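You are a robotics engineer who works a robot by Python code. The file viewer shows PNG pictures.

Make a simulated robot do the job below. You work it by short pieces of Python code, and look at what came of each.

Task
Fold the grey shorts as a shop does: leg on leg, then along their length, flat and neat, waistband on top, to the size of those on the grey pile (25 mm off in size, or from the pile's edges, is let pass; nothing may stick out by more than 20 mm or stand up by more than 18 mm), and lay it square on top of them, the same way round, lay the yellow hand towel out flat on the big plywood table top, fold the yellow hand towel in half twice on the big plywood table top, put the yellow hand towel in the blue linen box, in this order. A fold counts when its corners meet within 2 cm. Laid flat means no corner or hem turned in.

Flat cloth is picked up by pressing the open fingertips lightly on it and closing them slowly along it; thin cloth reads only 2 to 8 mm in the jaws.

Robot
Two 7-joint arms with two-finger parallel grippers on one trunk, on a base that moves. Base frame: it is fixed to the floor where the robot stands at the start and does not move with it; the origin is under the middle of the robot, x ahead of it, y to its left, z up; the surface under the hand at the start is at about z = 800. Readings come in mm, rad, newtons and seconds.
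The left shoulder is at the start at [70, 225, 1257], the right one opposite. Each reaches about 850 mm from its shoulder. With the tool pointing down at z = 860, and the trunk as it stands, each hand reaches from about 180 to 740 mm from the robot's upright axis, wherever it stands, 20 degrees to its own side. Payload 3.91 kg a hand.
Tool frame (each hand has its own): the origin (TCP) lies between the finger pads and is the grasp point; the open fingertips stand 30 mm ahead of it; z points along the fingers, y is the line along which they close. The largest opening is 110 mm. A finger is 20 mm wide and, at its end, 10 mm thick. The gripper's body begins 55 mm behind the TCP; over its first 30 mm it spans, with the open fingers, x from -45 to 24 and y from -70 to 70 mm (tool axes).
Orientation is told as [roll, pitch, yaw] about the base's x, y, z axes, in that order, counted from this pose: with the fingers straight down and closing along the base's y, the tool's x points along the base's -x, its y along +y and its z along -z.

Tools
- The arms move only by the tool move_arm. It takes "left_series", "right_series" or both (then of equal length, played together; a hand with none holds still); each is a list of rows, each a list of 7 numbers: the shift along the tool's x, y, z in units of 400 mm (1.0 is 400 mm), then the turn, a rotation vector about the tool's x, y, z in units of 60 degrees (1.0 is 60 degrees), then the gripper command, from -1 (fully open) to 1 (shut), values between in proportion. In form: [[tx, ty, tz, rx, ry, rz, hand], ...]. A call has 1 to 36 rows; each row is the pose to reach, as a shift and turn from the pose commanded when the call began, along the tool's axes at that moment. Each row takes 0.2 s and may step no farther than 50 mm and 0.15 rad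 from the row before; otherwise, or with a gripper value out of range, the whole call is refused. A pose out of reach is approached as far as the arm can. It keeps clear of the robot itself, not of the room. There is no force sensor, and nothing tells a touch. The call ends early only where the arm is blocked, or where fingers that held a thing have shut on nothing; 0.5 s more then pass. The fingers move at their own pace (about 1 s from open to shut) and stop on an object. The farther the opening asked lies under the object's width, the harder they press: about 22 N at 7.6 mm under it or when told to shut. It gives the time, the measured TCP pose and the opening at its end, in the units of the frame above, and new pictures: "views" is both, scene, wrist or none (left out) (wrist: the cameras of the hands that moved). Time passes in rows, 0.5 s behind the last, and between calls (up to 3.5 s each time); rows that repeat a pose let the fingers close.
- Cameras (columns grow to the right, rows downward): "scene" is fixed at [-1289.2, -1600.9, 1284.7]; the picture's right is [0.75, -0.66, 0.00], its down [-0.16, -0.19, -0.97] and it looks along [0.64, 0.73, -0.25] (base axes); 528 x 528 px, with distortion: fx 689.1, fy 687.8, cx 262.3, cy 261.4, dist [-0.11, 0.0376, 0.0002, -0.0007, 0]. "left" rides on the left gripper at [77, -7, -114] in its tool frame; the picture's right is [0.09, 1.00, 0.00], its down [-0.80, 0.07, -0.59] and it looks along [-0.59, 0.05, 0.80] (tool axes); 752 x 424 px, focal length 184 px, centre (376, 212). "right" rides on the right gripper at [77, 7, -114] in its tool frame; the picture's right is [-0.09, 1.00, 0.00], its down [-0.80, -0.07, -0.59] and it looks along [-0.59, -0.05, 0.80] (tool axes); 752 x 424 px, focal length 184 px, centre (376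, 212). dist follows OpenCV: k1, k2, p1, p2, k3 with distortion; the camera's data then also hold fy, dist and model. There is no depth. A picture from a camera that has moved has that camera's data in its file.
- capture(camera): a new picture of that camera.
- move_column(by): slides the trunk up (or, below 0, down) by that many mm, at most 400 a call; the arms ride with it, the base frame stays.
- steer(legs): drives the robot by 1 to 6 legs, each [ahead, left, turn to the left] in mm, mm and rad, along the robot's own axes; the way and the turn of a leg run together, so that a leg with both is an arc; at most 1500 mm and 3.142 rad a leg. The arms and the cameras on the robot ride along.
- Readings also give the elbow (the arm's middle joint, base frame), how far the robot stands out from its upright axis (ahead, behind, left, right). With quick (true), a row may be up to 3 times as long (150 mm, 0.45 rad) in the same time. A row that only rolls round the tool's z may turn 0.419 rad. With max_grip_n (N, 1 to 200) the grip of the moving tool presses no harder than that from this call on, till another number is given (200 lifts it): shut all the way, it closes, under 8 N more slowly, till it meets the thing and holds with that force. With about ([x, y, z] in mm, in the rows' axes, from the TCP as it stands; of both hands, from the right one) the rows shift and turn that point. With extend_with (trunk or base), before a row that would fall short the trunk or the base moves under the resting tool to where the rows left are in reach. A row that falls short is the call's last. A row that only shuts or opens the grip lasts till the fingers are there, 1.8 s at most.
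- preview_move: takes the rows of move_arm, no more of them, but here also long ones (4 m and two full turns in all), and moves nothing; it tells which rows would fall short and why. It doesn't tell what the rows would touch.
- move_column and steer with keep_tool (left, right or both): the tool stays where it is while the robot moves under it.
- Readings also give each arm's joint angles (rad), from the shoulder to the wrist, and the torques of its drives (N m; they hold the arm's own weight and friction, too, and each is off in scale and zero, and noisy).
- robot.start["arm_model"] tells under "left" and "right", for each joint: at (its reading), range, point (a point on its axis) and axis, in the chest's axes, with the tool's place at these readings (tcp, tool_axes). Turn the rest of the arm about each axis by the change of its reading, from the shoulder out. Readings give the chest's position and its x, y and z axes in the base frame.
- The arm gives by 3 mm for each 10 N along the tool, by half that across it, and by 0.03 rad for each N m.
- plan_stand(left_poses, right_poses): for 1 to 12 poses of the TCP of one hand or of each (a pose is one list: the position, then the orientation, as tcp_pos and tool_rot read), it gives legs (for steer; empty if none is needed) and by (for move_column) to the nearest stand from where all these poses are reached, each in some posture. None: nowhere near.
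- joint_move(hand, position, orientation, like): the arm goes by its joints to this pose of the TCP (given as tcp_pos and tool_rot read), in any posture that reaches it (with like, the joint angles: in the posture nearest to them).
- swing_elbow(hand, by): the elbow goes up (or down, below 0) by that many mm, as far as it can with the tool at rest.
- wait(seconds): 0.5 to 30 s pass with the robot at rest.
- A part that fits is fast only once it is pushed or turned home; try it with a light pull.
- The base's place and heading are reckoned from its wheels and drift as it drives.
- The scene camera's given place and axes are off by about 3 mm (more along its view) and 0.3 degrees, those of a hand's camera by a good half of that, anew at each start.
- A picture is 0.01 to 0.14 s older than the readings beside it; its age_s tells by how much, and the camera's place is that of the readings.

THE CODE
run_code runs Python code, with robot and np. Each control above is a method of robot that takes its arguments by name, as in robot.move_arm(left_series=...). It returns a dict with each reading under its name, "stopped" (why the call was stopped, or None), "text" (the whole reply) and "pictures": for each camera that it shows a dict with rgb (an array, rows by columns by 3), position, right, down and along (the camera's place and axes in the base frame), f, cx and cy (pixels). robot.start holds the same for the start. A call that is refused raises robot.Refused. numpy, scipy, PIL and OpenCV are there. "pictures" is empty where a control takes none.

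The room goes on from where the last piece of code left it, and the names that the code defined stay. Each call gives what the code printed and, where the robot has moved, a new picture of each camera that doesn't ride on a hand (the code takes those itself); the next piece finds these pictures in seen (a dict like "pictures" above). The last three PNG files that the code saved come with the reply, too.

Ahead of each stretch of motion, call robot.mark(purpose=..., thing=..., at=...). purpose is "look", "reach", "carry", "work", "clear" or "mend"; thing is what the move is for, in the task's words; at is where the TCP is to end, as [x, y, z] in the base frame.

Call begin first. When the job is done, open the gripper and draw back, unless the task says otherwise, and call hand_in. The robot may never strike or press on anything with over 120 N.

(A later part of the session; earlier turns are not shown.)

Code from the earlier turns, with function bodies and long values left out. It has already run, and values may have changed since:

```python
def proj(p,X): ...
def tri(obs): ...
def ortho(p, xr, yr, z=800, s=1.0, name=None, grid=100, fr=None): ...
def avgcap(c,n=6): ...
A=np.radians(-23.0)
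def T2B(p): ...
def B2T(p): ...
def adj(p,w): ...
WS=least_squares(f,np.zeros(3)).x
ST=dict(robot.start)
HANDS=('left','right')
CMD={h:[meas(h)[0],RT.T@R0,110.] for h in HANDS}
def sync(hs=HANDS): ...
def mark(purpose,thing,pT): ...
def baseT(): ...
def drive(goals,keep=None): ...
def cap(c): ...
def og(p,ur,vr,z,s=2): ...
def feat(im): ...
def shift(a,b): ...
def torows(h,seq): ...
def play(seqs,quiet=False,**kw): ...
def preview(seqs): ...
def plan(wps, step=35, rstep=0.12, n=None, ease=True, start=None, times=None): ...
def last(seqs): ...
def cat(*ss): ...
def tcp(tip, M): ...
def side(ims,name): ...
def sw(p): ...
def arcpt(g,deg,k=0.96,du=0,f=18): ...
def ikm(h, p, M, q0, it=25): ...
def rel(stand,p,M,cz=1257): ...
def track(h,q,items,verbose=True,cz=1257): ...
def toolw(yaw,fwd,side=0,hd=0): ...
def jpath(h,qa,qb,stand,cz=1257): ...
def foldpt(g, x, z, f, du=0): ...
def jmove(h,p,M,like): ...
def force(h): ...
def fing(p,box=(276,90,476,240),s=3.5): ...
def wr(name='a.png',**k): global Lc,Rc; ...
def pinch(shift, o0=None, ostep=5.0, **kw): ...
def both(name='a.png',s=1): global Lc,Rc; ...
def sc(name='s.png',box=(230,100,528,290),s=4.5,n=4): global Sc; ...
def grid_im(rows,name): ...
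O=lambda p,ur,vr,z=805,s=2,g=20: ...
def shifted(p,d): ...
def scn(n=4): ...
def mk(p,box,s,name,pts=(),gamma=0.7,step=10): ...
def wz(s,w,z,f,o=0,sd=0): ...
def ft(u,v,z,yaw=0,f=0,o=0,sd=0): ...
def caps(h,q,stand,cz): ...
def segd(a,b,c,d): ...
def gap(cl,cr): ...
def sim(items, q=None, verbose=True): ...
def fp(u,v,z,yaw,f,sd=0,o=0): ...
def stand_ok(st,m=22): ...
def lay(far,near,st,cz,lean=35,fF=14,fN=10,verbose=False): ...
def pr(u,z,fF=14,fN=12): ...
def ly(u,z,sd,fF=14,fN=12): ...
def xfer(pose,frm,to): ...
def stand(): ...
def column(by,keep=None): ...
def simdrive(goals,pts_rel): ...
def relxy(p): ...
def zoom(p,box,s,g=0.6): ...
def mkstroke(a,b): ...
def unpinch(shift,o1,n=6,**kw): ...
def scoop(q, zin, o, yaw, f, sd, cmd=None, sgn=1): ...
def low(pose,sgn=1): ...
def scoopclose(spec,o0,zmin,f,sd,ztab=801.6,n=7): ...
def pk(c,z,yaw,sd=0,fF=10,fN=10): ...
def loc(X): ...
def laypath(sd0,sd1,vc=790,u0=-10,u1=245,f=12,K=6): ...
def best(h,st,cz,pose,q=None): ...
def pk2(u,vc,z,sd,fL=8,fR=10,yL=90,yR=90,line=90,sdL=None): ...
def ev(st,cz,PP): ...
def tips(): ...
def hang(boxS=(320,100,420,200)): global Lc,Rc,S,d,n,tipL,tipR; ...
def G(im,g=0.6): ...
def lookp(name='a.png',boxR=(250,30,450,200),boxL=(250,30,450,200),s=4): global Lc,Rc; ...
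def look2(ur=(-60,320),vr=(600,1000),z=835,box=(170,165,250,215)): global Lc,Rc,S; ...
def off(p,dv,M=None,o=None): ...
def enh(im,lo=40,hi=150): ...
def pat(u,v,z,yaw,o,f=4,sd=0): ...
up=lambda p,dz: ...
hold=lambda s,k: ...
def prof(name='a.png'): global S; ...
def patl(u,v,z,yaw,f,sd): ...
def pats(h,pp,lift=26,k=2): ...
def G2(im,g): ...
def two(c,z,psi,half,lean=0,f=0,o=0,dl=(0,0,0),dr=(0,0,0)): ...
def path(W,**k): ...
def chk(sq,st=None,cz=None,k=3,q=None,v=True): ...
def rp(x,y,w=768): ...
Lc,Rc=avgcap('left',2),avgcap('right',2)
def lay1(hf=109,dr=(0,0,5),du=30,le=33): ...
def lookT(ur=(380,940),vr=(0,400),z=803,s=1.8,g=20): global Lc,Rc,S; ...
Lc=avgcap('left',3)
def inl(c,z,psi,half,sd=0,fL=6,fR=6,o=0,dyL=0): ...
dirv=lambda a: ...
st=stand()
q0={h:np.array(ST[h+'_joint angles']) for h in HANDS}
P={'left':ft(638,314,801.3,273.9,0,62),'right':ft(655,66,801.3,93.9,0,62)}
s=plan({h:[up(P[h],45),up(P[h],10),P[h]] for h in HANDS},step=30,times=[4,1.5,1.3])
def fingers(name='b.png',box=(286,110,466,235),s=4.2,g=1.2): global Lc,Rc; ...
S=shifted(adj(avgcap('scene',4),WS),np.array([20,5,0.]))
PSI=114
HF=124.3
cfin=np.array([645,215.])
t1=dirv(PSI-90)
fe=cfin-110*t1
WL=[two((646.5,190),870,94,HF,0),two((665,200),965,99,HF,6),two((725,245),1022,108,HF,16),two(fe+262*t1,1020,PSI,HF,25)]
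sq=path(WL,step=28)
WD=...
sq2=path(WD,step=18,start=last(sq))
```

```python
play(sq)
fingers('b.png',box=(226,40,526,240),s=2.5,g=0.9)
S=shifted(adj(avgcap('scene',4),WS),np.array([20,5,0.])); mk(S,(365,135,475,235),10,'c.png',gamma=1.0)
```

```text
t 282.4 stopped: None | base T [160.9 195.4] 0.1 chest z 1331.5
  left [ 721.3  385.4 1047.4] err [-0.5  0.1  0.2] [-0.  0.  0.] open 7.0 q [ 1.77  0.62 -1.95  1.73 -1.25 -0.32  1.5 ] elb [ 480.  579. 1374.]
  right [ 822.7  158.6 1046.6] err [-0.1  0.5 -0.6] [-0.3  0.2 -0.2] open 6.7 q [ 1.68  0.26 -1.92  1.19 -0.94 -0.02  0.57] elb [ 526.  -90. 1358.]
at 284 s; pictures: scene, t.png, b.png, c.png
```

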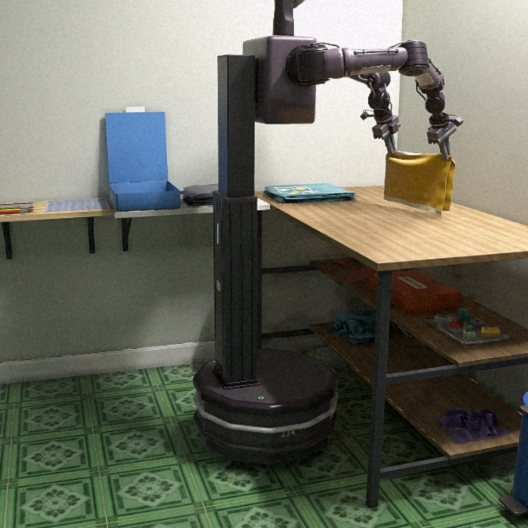

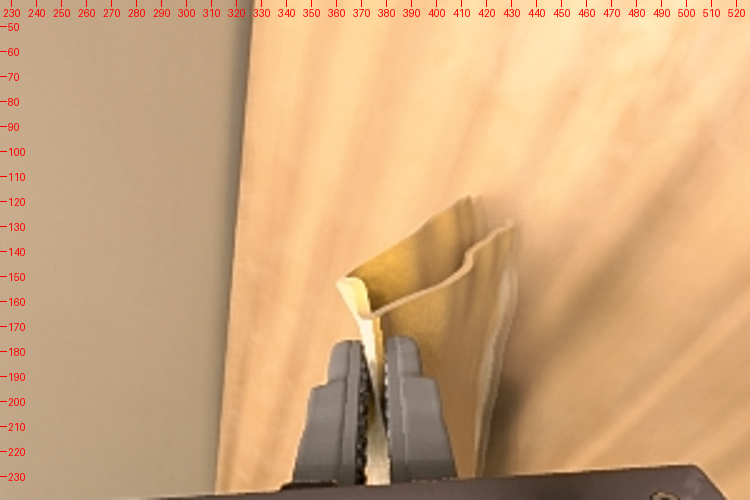

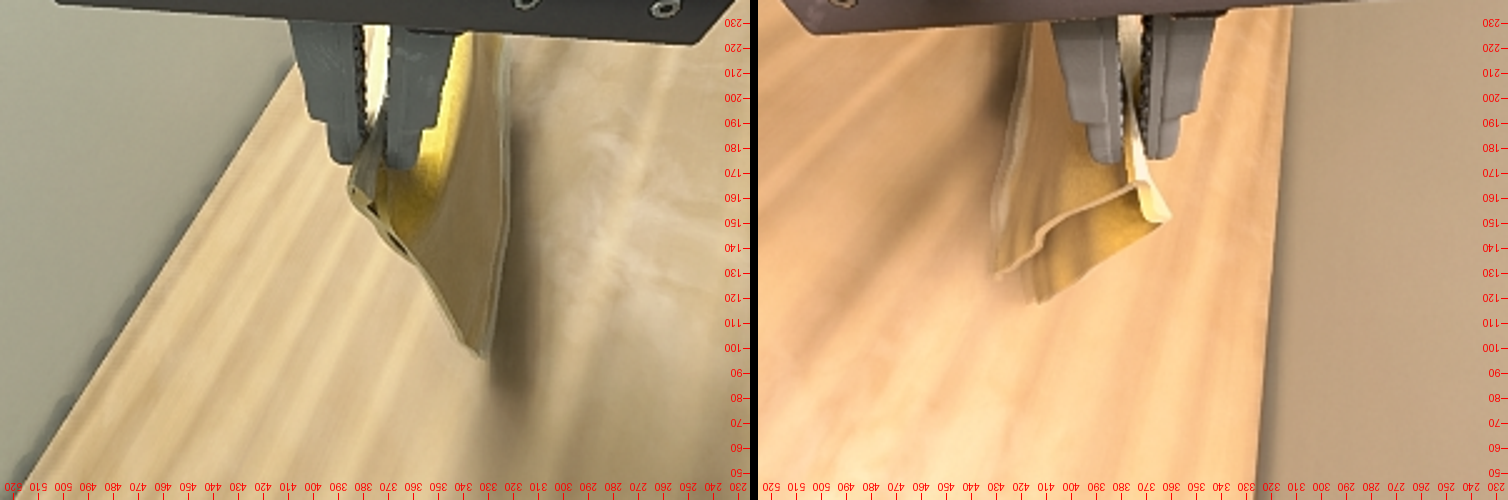

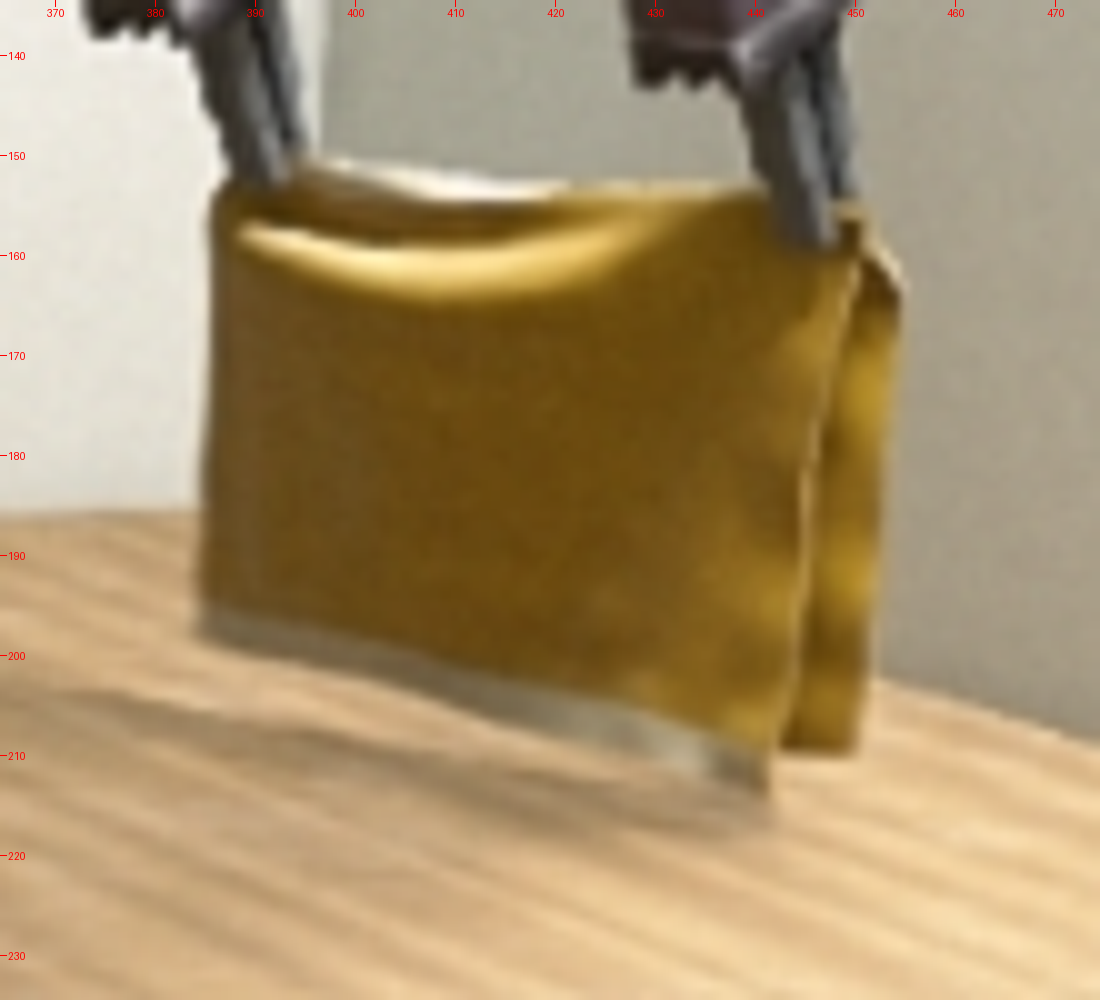

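```python
S=shifted(adj(avgcap('scene',4),WS),np.array([20,5,0.])); Lc,Rc=cap('left'),cap('right')
tipL,tipR=tips(); d=(tipL-tipR); d[2]=0; d/=np.linalg.norm(d); n=np.array([-d[1],d[0],0])
print(proj(S,T2B(tipL)),proj(S,T2B(tipR)))
side([mk(Lc,(310,80,370,150),10,'t.png',gamma=1),mk(Rc,(390,100,450,170),10,'t.png',gamma=1)],'b.png')
mk(S,(375,185,460,225),14,'c.png',gamma=0.8)
for k,o in {'R near':[(Rc,431,128),(S,441.7,215)],'R far':[(Rc,413,118),(S,450,210)],'L near':[(Lc,331,96),(S,384,198)]}.items(): X,e=tri(o); print(k,loc(X),e)
```

```text
[391.43535338 151.92361292] [446.66656373 157.39804788]
R near [   1.    6. -210.] [array([0.4, 0.8]), array([0.4, 0. ])]
R far [ -17.  -20. -192.] [array([0.7, 1.3]), array([0.6, 0. ])]
L near [ 292.  -13. -187.] [array([2.2, 2.8]), array([-1.1,  0.2])]
at 285 s; pictures: t.png, b.png, c.png
```

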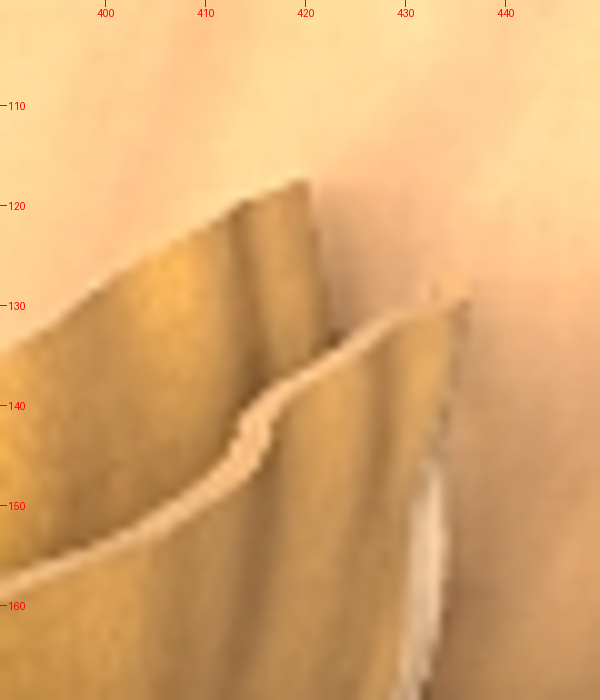

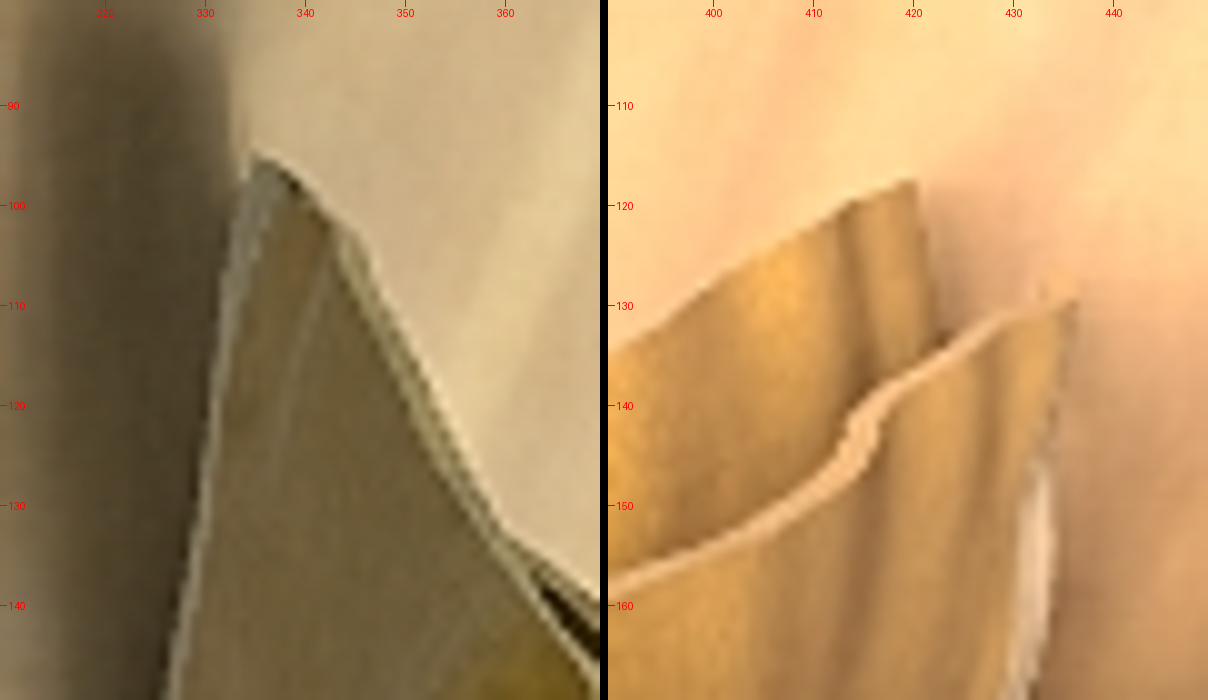

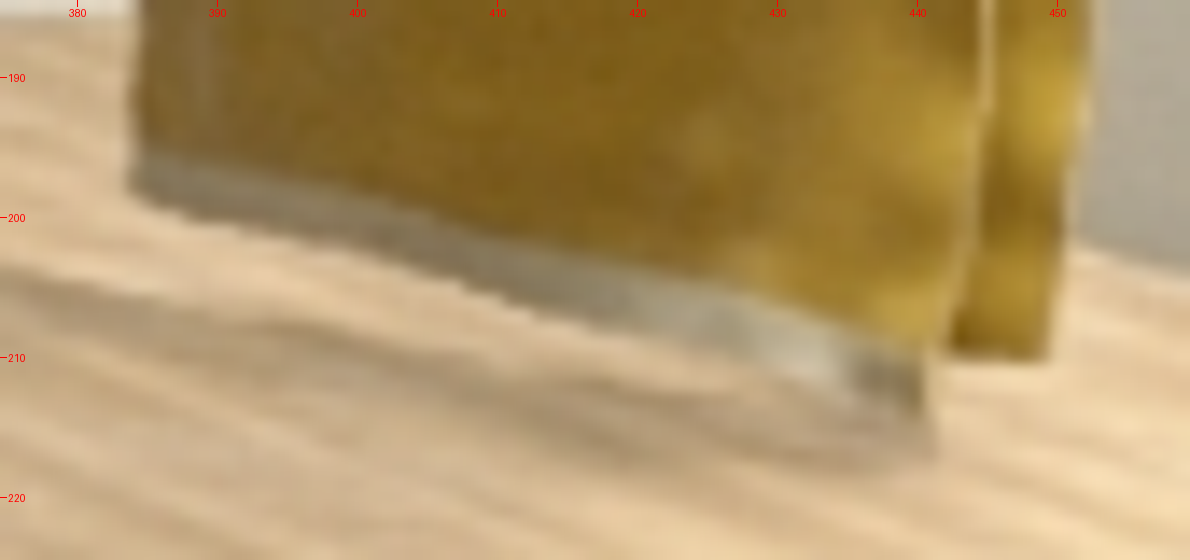

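```python
WD=[two(fe+242*t1,1005,PSI,HF,26),two(fe+213*t1,992,PSI,HF,27),two(fe+184*t1,972,PSI,HF,28),two(fe+122*t1,912,PSI,HF,31),two(fe+58*t1,848,PSI,HF,35),two(fe+22*t1,813,PSI,HF,38)]
sq2=path(WD,step=17); e=last(sq2)
s1={h:[(e[h][0]+sg*e[h][1][:,1]*x,e[h][1],o) for x,o in ((2,16),(6.5,26),(9.5,26))] for h,sg in (('left',1),('right',-1))}; e=last(s1)
t3=np.array([*t1,0])
s2=plan({h:[off(e[h],-12*t3+[0,0,5]),off(e[h],-24*t3+[0,0,22]),off(e[h],-5*t3+[0,0,62],two((0,0),0,PSI,1,24)[h][1],34)] for h in HANDS},step=20,start=e)
r=preview(cat(sq2,s1,s2))
if 'every row' in r['text']:
    play(sq2); lookT(ur=(430,850),vr=(0,440),z=805,s=1.7); fingers('t.png')
```

```text
preview: every row is in reach
t 290.6 stopped: None | base T [160.9 195.4] 0.1 chest z 1332.1
  left [497.9 284.8 836.1] err [ 0.7 -0.5 -0.5] [ 0.1  0.1 -0.2] open 7.0 q [ 1.23 -0.05 -2.36  1.74 -1.47 -0.93  2.58] elb [ 507.  390. 1220.]
  right [597.3  58.3 837.3] err [-1.   0.2  0.7] [-0.   0.3 -0.2] open 4.6 q [ 1.14  0.84 -2.17  1.86  0.06 -0.67  0.02] elb [ 422. -244. 1234.]
at 291 s; pictures: scene, a.png, c.png, t.png
```

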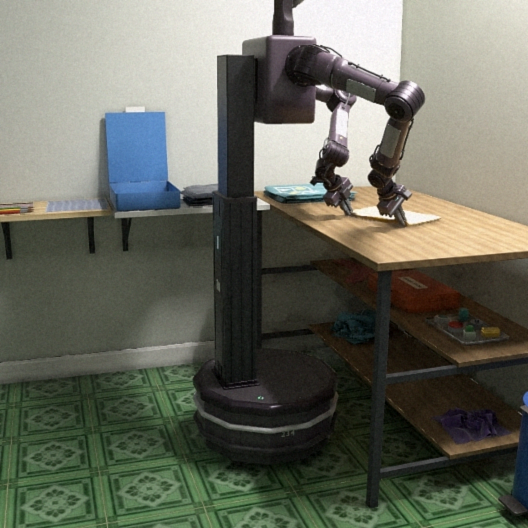

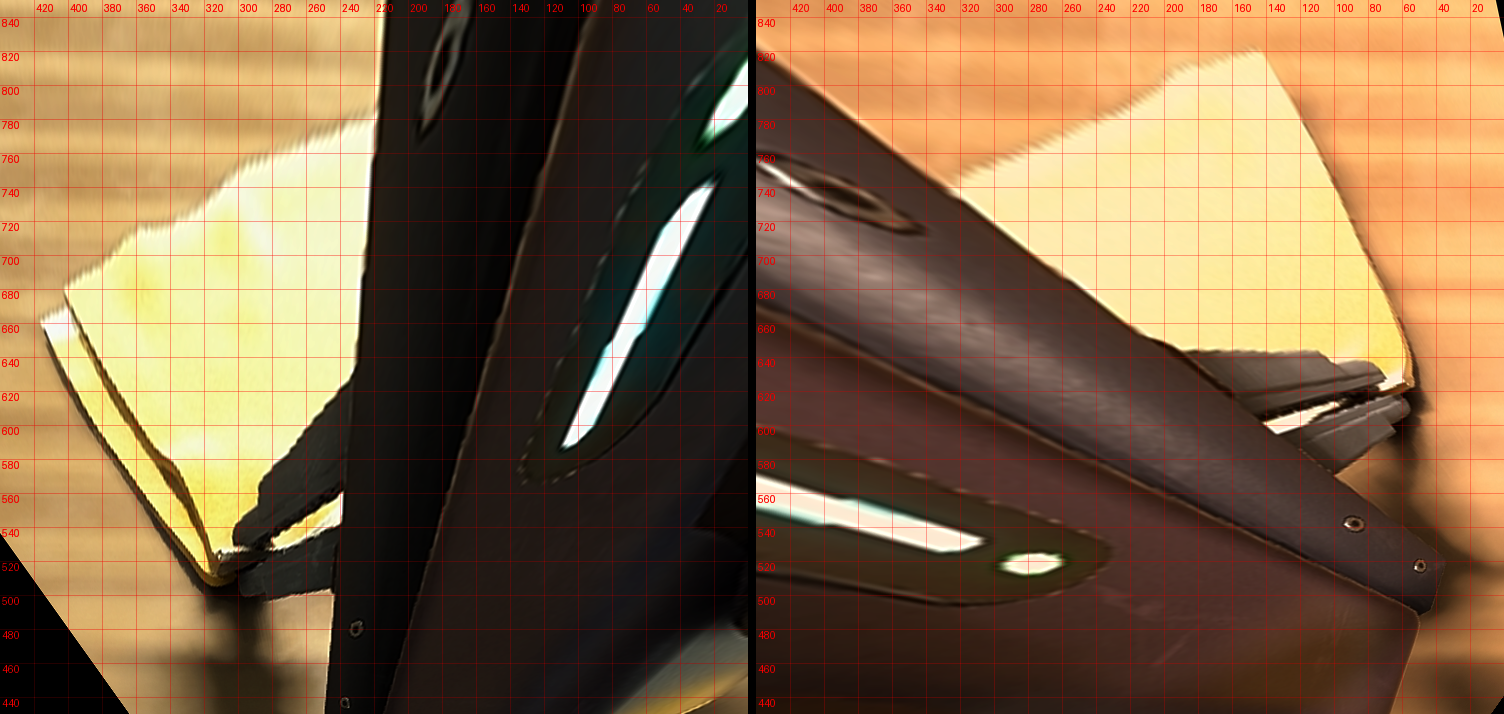

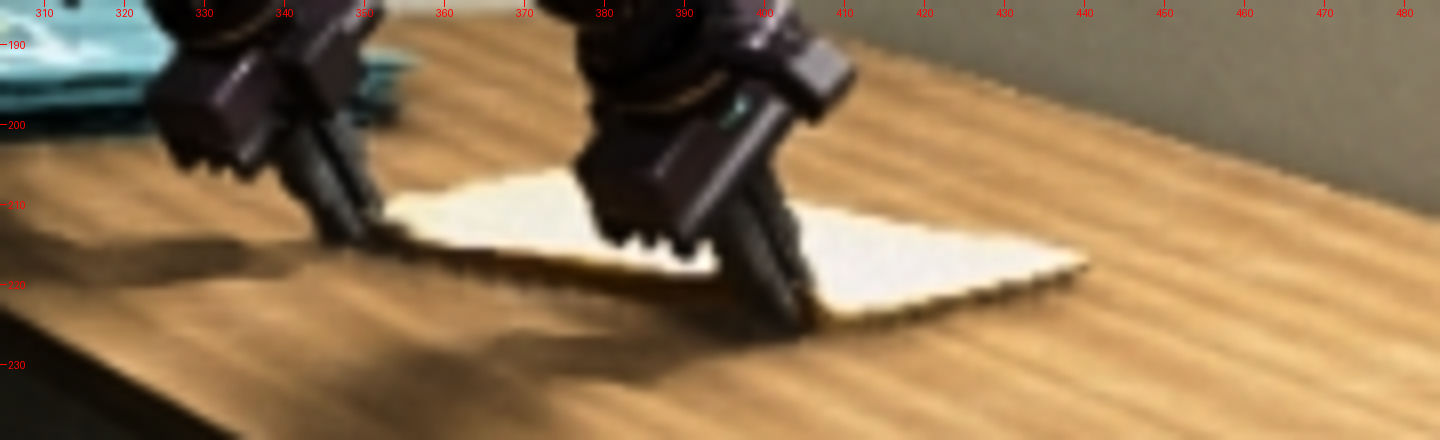

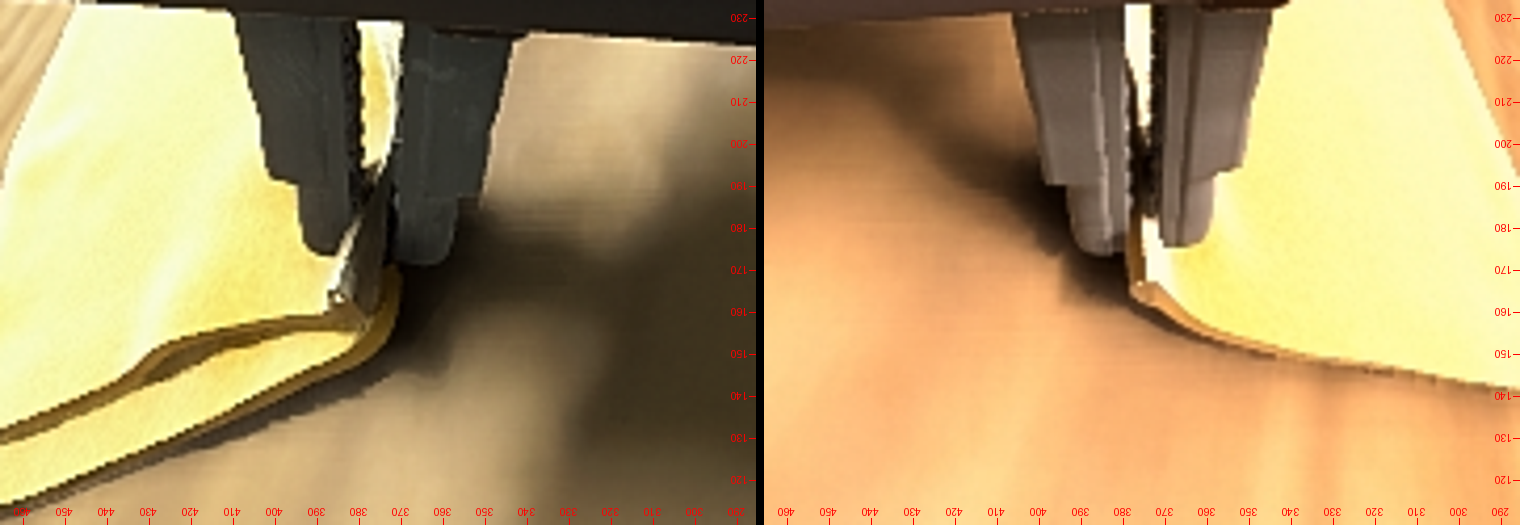

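```python
c2=np.array([632.,222.])
H=two(c2,950,45,112,0,o=70)
s2=plan({h:[off(e[h],-12*t3+[0,0,5]),off(e[h],-24*t3+[0,0,22]),off(e[h],-5*t3+[0,0,62],two((0,0),0,PSI-4,1,24)[h][1],34),two((600,205),935,82,120,6,o=55)[h],H[h]] for h in HANDS},step=26,rstep=0.13,start=e)
sq=cat(s1,s2); r=preview(sq); print(len(sq['left']),chk(sq,v=False)[:3])
if 'every row' in r['text']:
    mark('clear','yellow hand towel',H['right'][0]); play(sq); lookT(ur=(430,850),vr=(0,440),z=806,s=1.7)
```

```text
preview: every row is in reach
20 (np.float64(0.09), 107, 356)
t 295.8 stopped: None | base T [160.9 195.4] 0.1 chest z 1332.0
  left [711.4 302.1 980.1] err [0.2 0.9 0.1] [-0.2 -0.1 -0. ] open 69.8 q [ 1.77  0.27 -2.21  1.36 -1.02  0.3   0.32] elb [ 518.  483. 1379.]
  right [552.5 142.8 980. ] err [-0.3  0.   0. ] [-0.4  0.2  0. ] open 70.0 q [ 1.62  0.38 -1.92  1.89 -1.25 -0.06  2.29] elb [ 518. -123. 1341.]
at 296 s; pictures: scene, a.png, c.png
```

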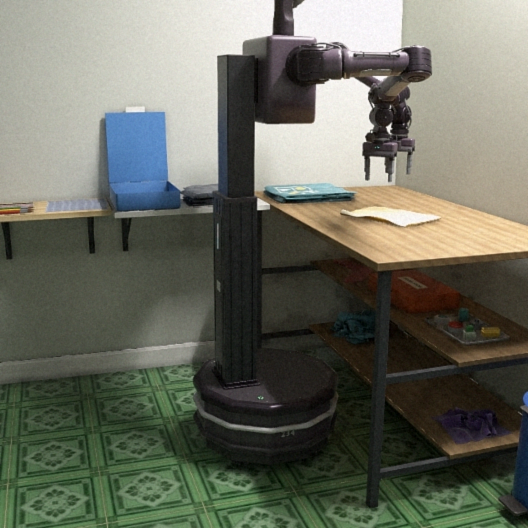

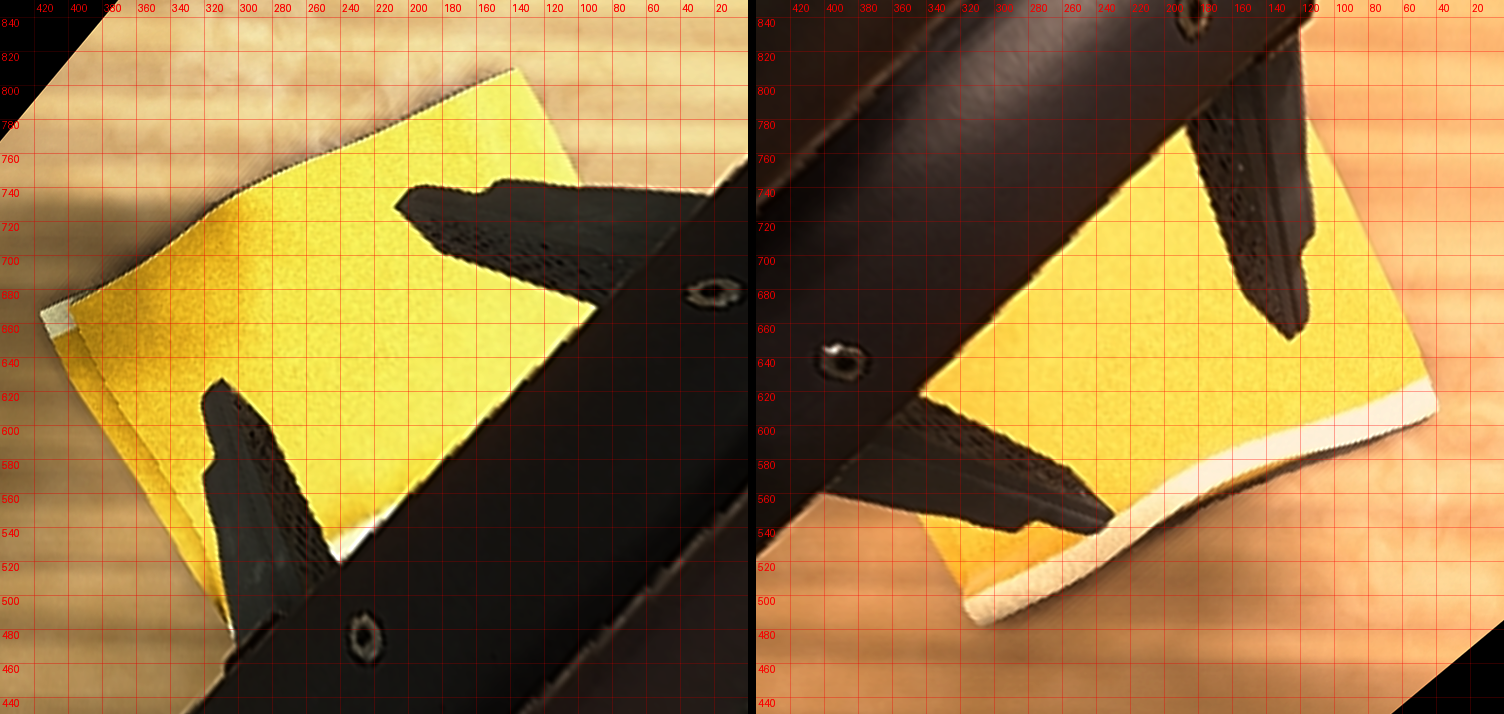

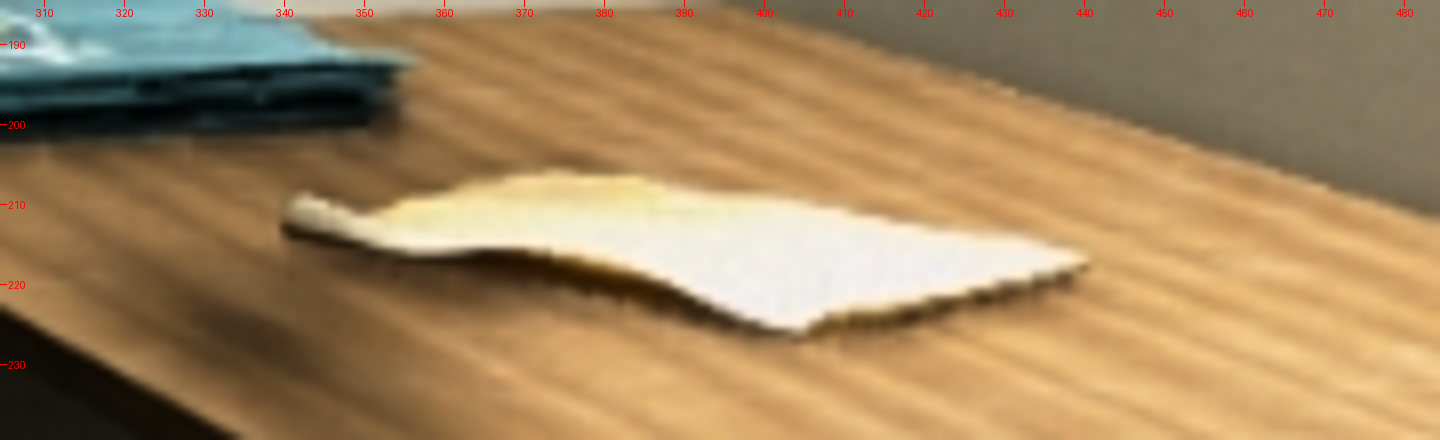

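```python
L13,R13=Lc,Rc
sync()
dA=np.array([*dirv(114),0])
D=ft(693,310,807.3,204,0,70)
HR=fp(560,170,900,28,0,0,74)
s=plan({'left':[up(D,45),up(D,9),D],'right':[off(tuple(CMD['right']),(HR[0]-CMD['right'][0])*0.5),off(HR,[0,0,6]),HR]},step=30,times=[4,1.5,1.5]); r=preview(s); print(chk(s,v=False)[:3])
mark('work','yellow hand towel',D[0]); play(s)
Lc=avgcap('left',3); G2(O(Lc,(610,780),(230,440),z=806,s=5,g=10),1.3).save('a.png')
```

```text
preview: every row is in reach
(np.float64(0.37), 88, 431)
t 298.5 stopped: None | base T [160.8 195.4] 0.1 chest z 1332.0
  left [693.1 310.2 838.3] err [0.1 0.2 1. ] [ 0.  -0.1  0.1] open 69.8 q [ 1.42  0.22 -2.19  1.12 -0.92  0.12 -0.17] elb [ 520.  469. 1275.]
  right [560.  170.6 930.9] err [-0.   0.6  0.9] [ 0.2 -0.  -0.2] open 74.0 q [ 1.49  0.28 -1.93  1.72 -1.2  -0.14  2.52] elb [ 525.  -95. 1301.]
at 298 s; pictures: scene, a.png
```

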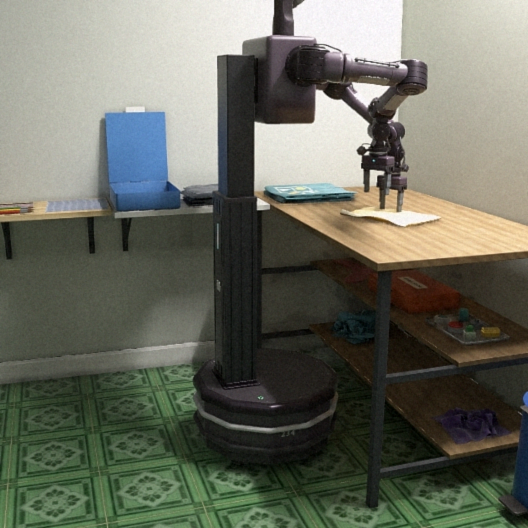

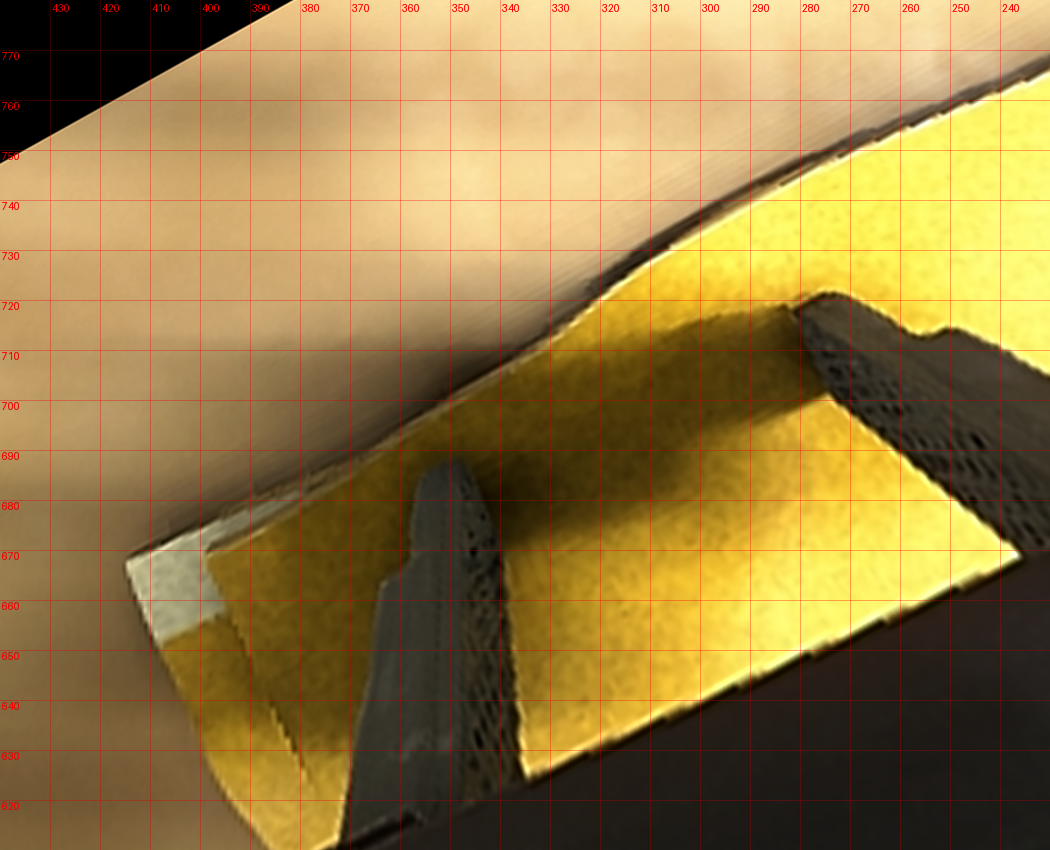

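```python
D2=off(D,[-3,14,-0.6])
s=plan({'left':[off(D,[0,0,-0.6]),D2]},times=[1,4],n=5); play(s)
Lc=avgcap('left',3); G2(O(Lc,(610,780),(230,440),z=806,s=5,g=10),1.3).save('a.png')
```

```text
t 299.8 stopped: None | base T [160.9 195.4] 0.1 chest z 1332.0
  left [690.9 323.5 838.2] err [ 0.9 -0.5  1.5] [-0.1 -0.   0.2] open 69.8 q [ 1.42  0.26 -2.19  1.15 -0.9   0.11 -0.18] elb [ 518.  481. 1277.]
  right [559.6 170.3 930.2] err [-0.4  0.3  0.2] [ 0.2 -0.  -0.2] open 74.0 q [ 1.49  0.28 -1.93  1.72 -1.2  -0.14  2.52] elb [ 525.  -95. 1301.]
at 300 s; pictures: scene, a.png
```

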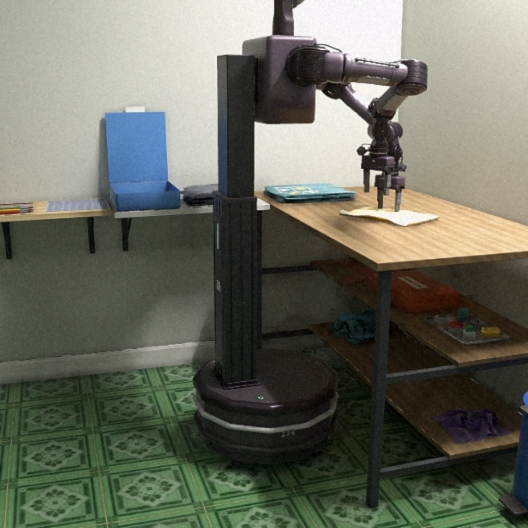

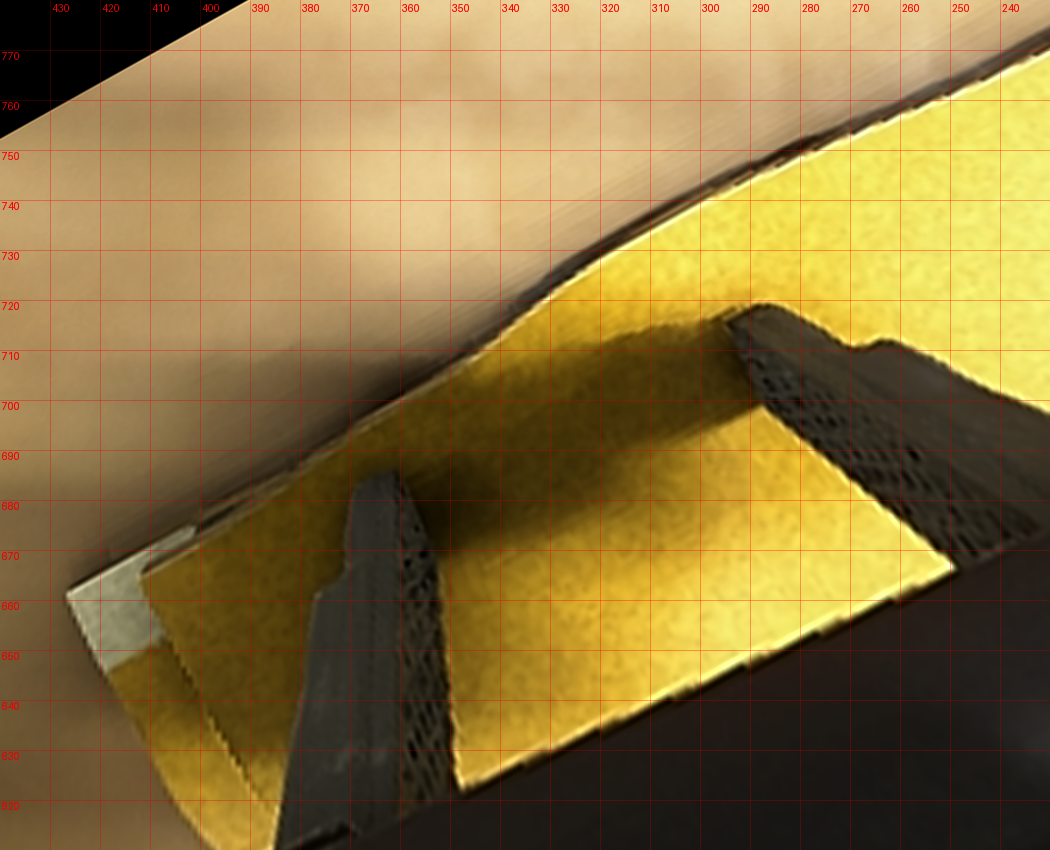

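```python
Lc,Rc=avgcap('left',8),avgcap('right',8)
mk(Lc,(430,110,720,240),5,'t.png',gamma=1.6).rotate(180).save('a.png')
mk(Rc,(200,100,600,240),3.8,'t.png',gamma=1.4).rotate(180).save('b.png')
S=shifted(adj(avgcap('scene',12),WS),np.array([20,5,0.])); mk(S,(395,205,445,232),28,'c.png',gamma=1.2,step=5)
print(B2T(Lc['position']))
```

```text
[758.90677367 360.91987875 952.3       ]
at 300 s; pictures: t.png, b.png, c.png
```

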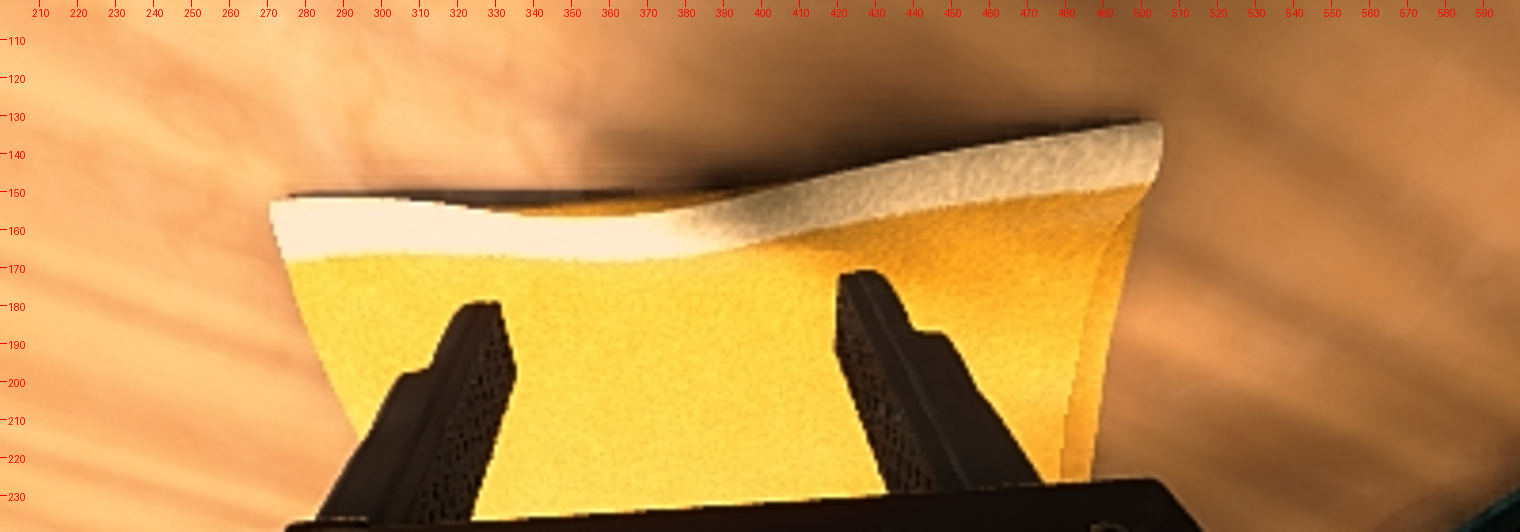

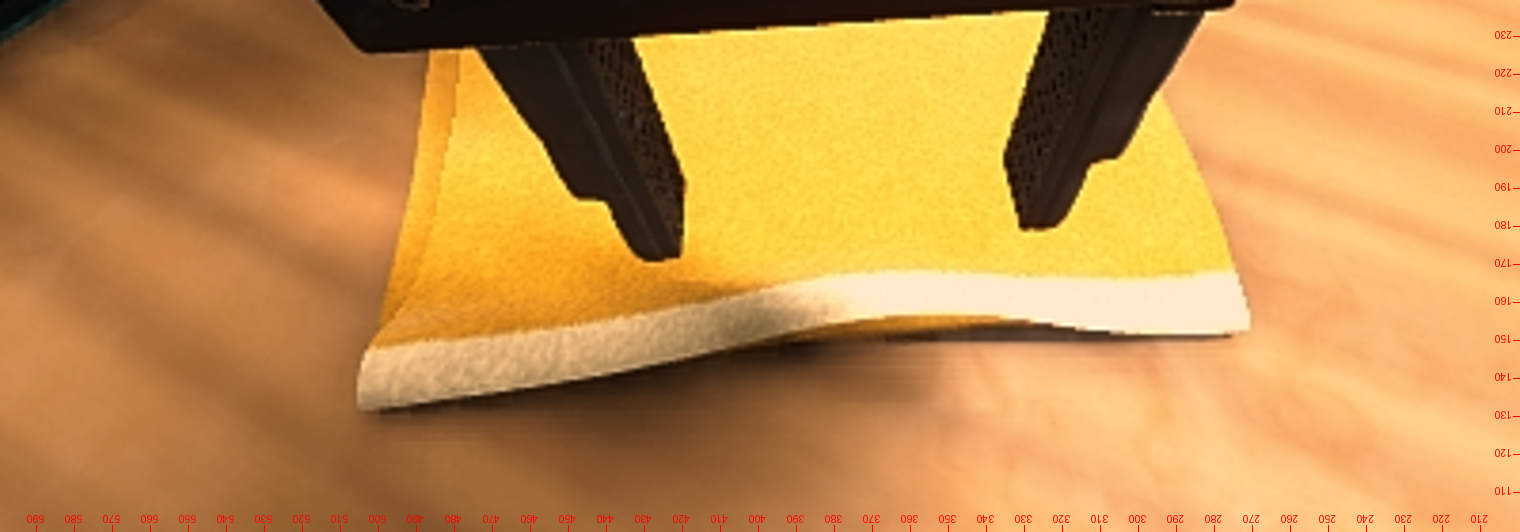

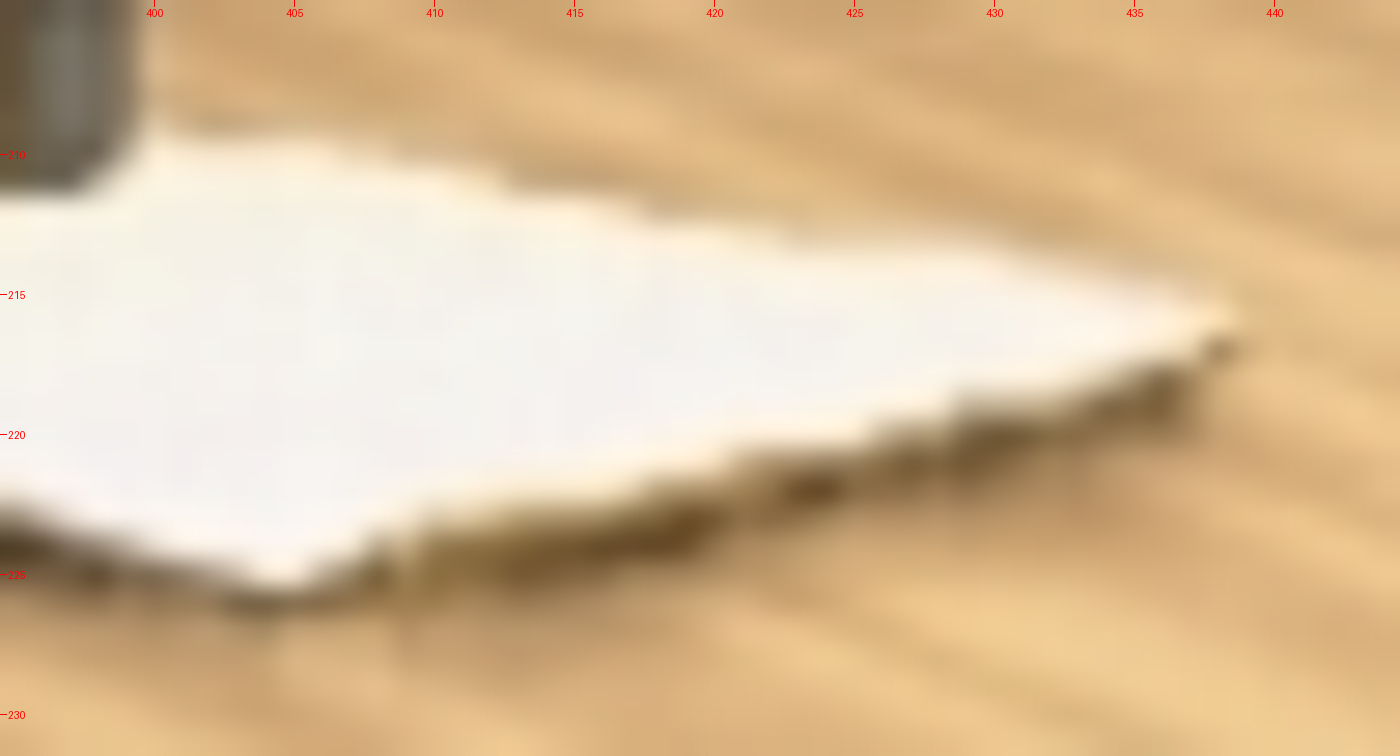

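```python
import os
_mk=mk
def mk2(p,box,s,pts=(),gamma=0.7,step=10):
    im=_mk(p,box,s,'/tmp/_t.bmp',pts,gamma,step); return im.copy()
def fingers(name='b.png',box=(286,110,466,235),s=4.2,g=1.2):
    global Lc,Rc
    Lc,Rc=avgcap('left',3),avgcap('right',3); side([mk2(p,box,s,gamma=g).rotate(180) for p in (Lc,Rc)],name)
print(proj(Lc,T2B([808,148,806])),proj(Lc,T2B([760,250,806])))
mk2(Lc,(440,130,640,235),7.5,gamma=1.6).rotate(180).save('a.png')
def OR(p,c,ang_,tr,dr,z=806,s=3,g=20):
    # rotated top view: up = direction ang_, origin c
    o=T2B([c[0],c[1],0]); return ortho(p,tr,dr,z=z,s=s,fr=((o[0],o[1]),A+np.radians(ang_)),grid=g)
C0=(545,175)
side([G2(OR(Lc,C0,25,(-30,260),(-180,190),s=2.05),1.6),G2(OR(Rc,C0,25,(-30,260),(-180,190),s=2.05),1.3)],'b.png')
side([G2(OR(L13,C0,25,(-30,260),(-180,190),s=2.05),1.6),G2(OR(R13,C0,25,(-30,260),(-180,190),s=2.05),1.3)],'c.png')
```

```text
[625.60790292 166.50719265] [495.36194921 157.45684541]
at 300 s; pictures: a.png, b.png, c.png
```

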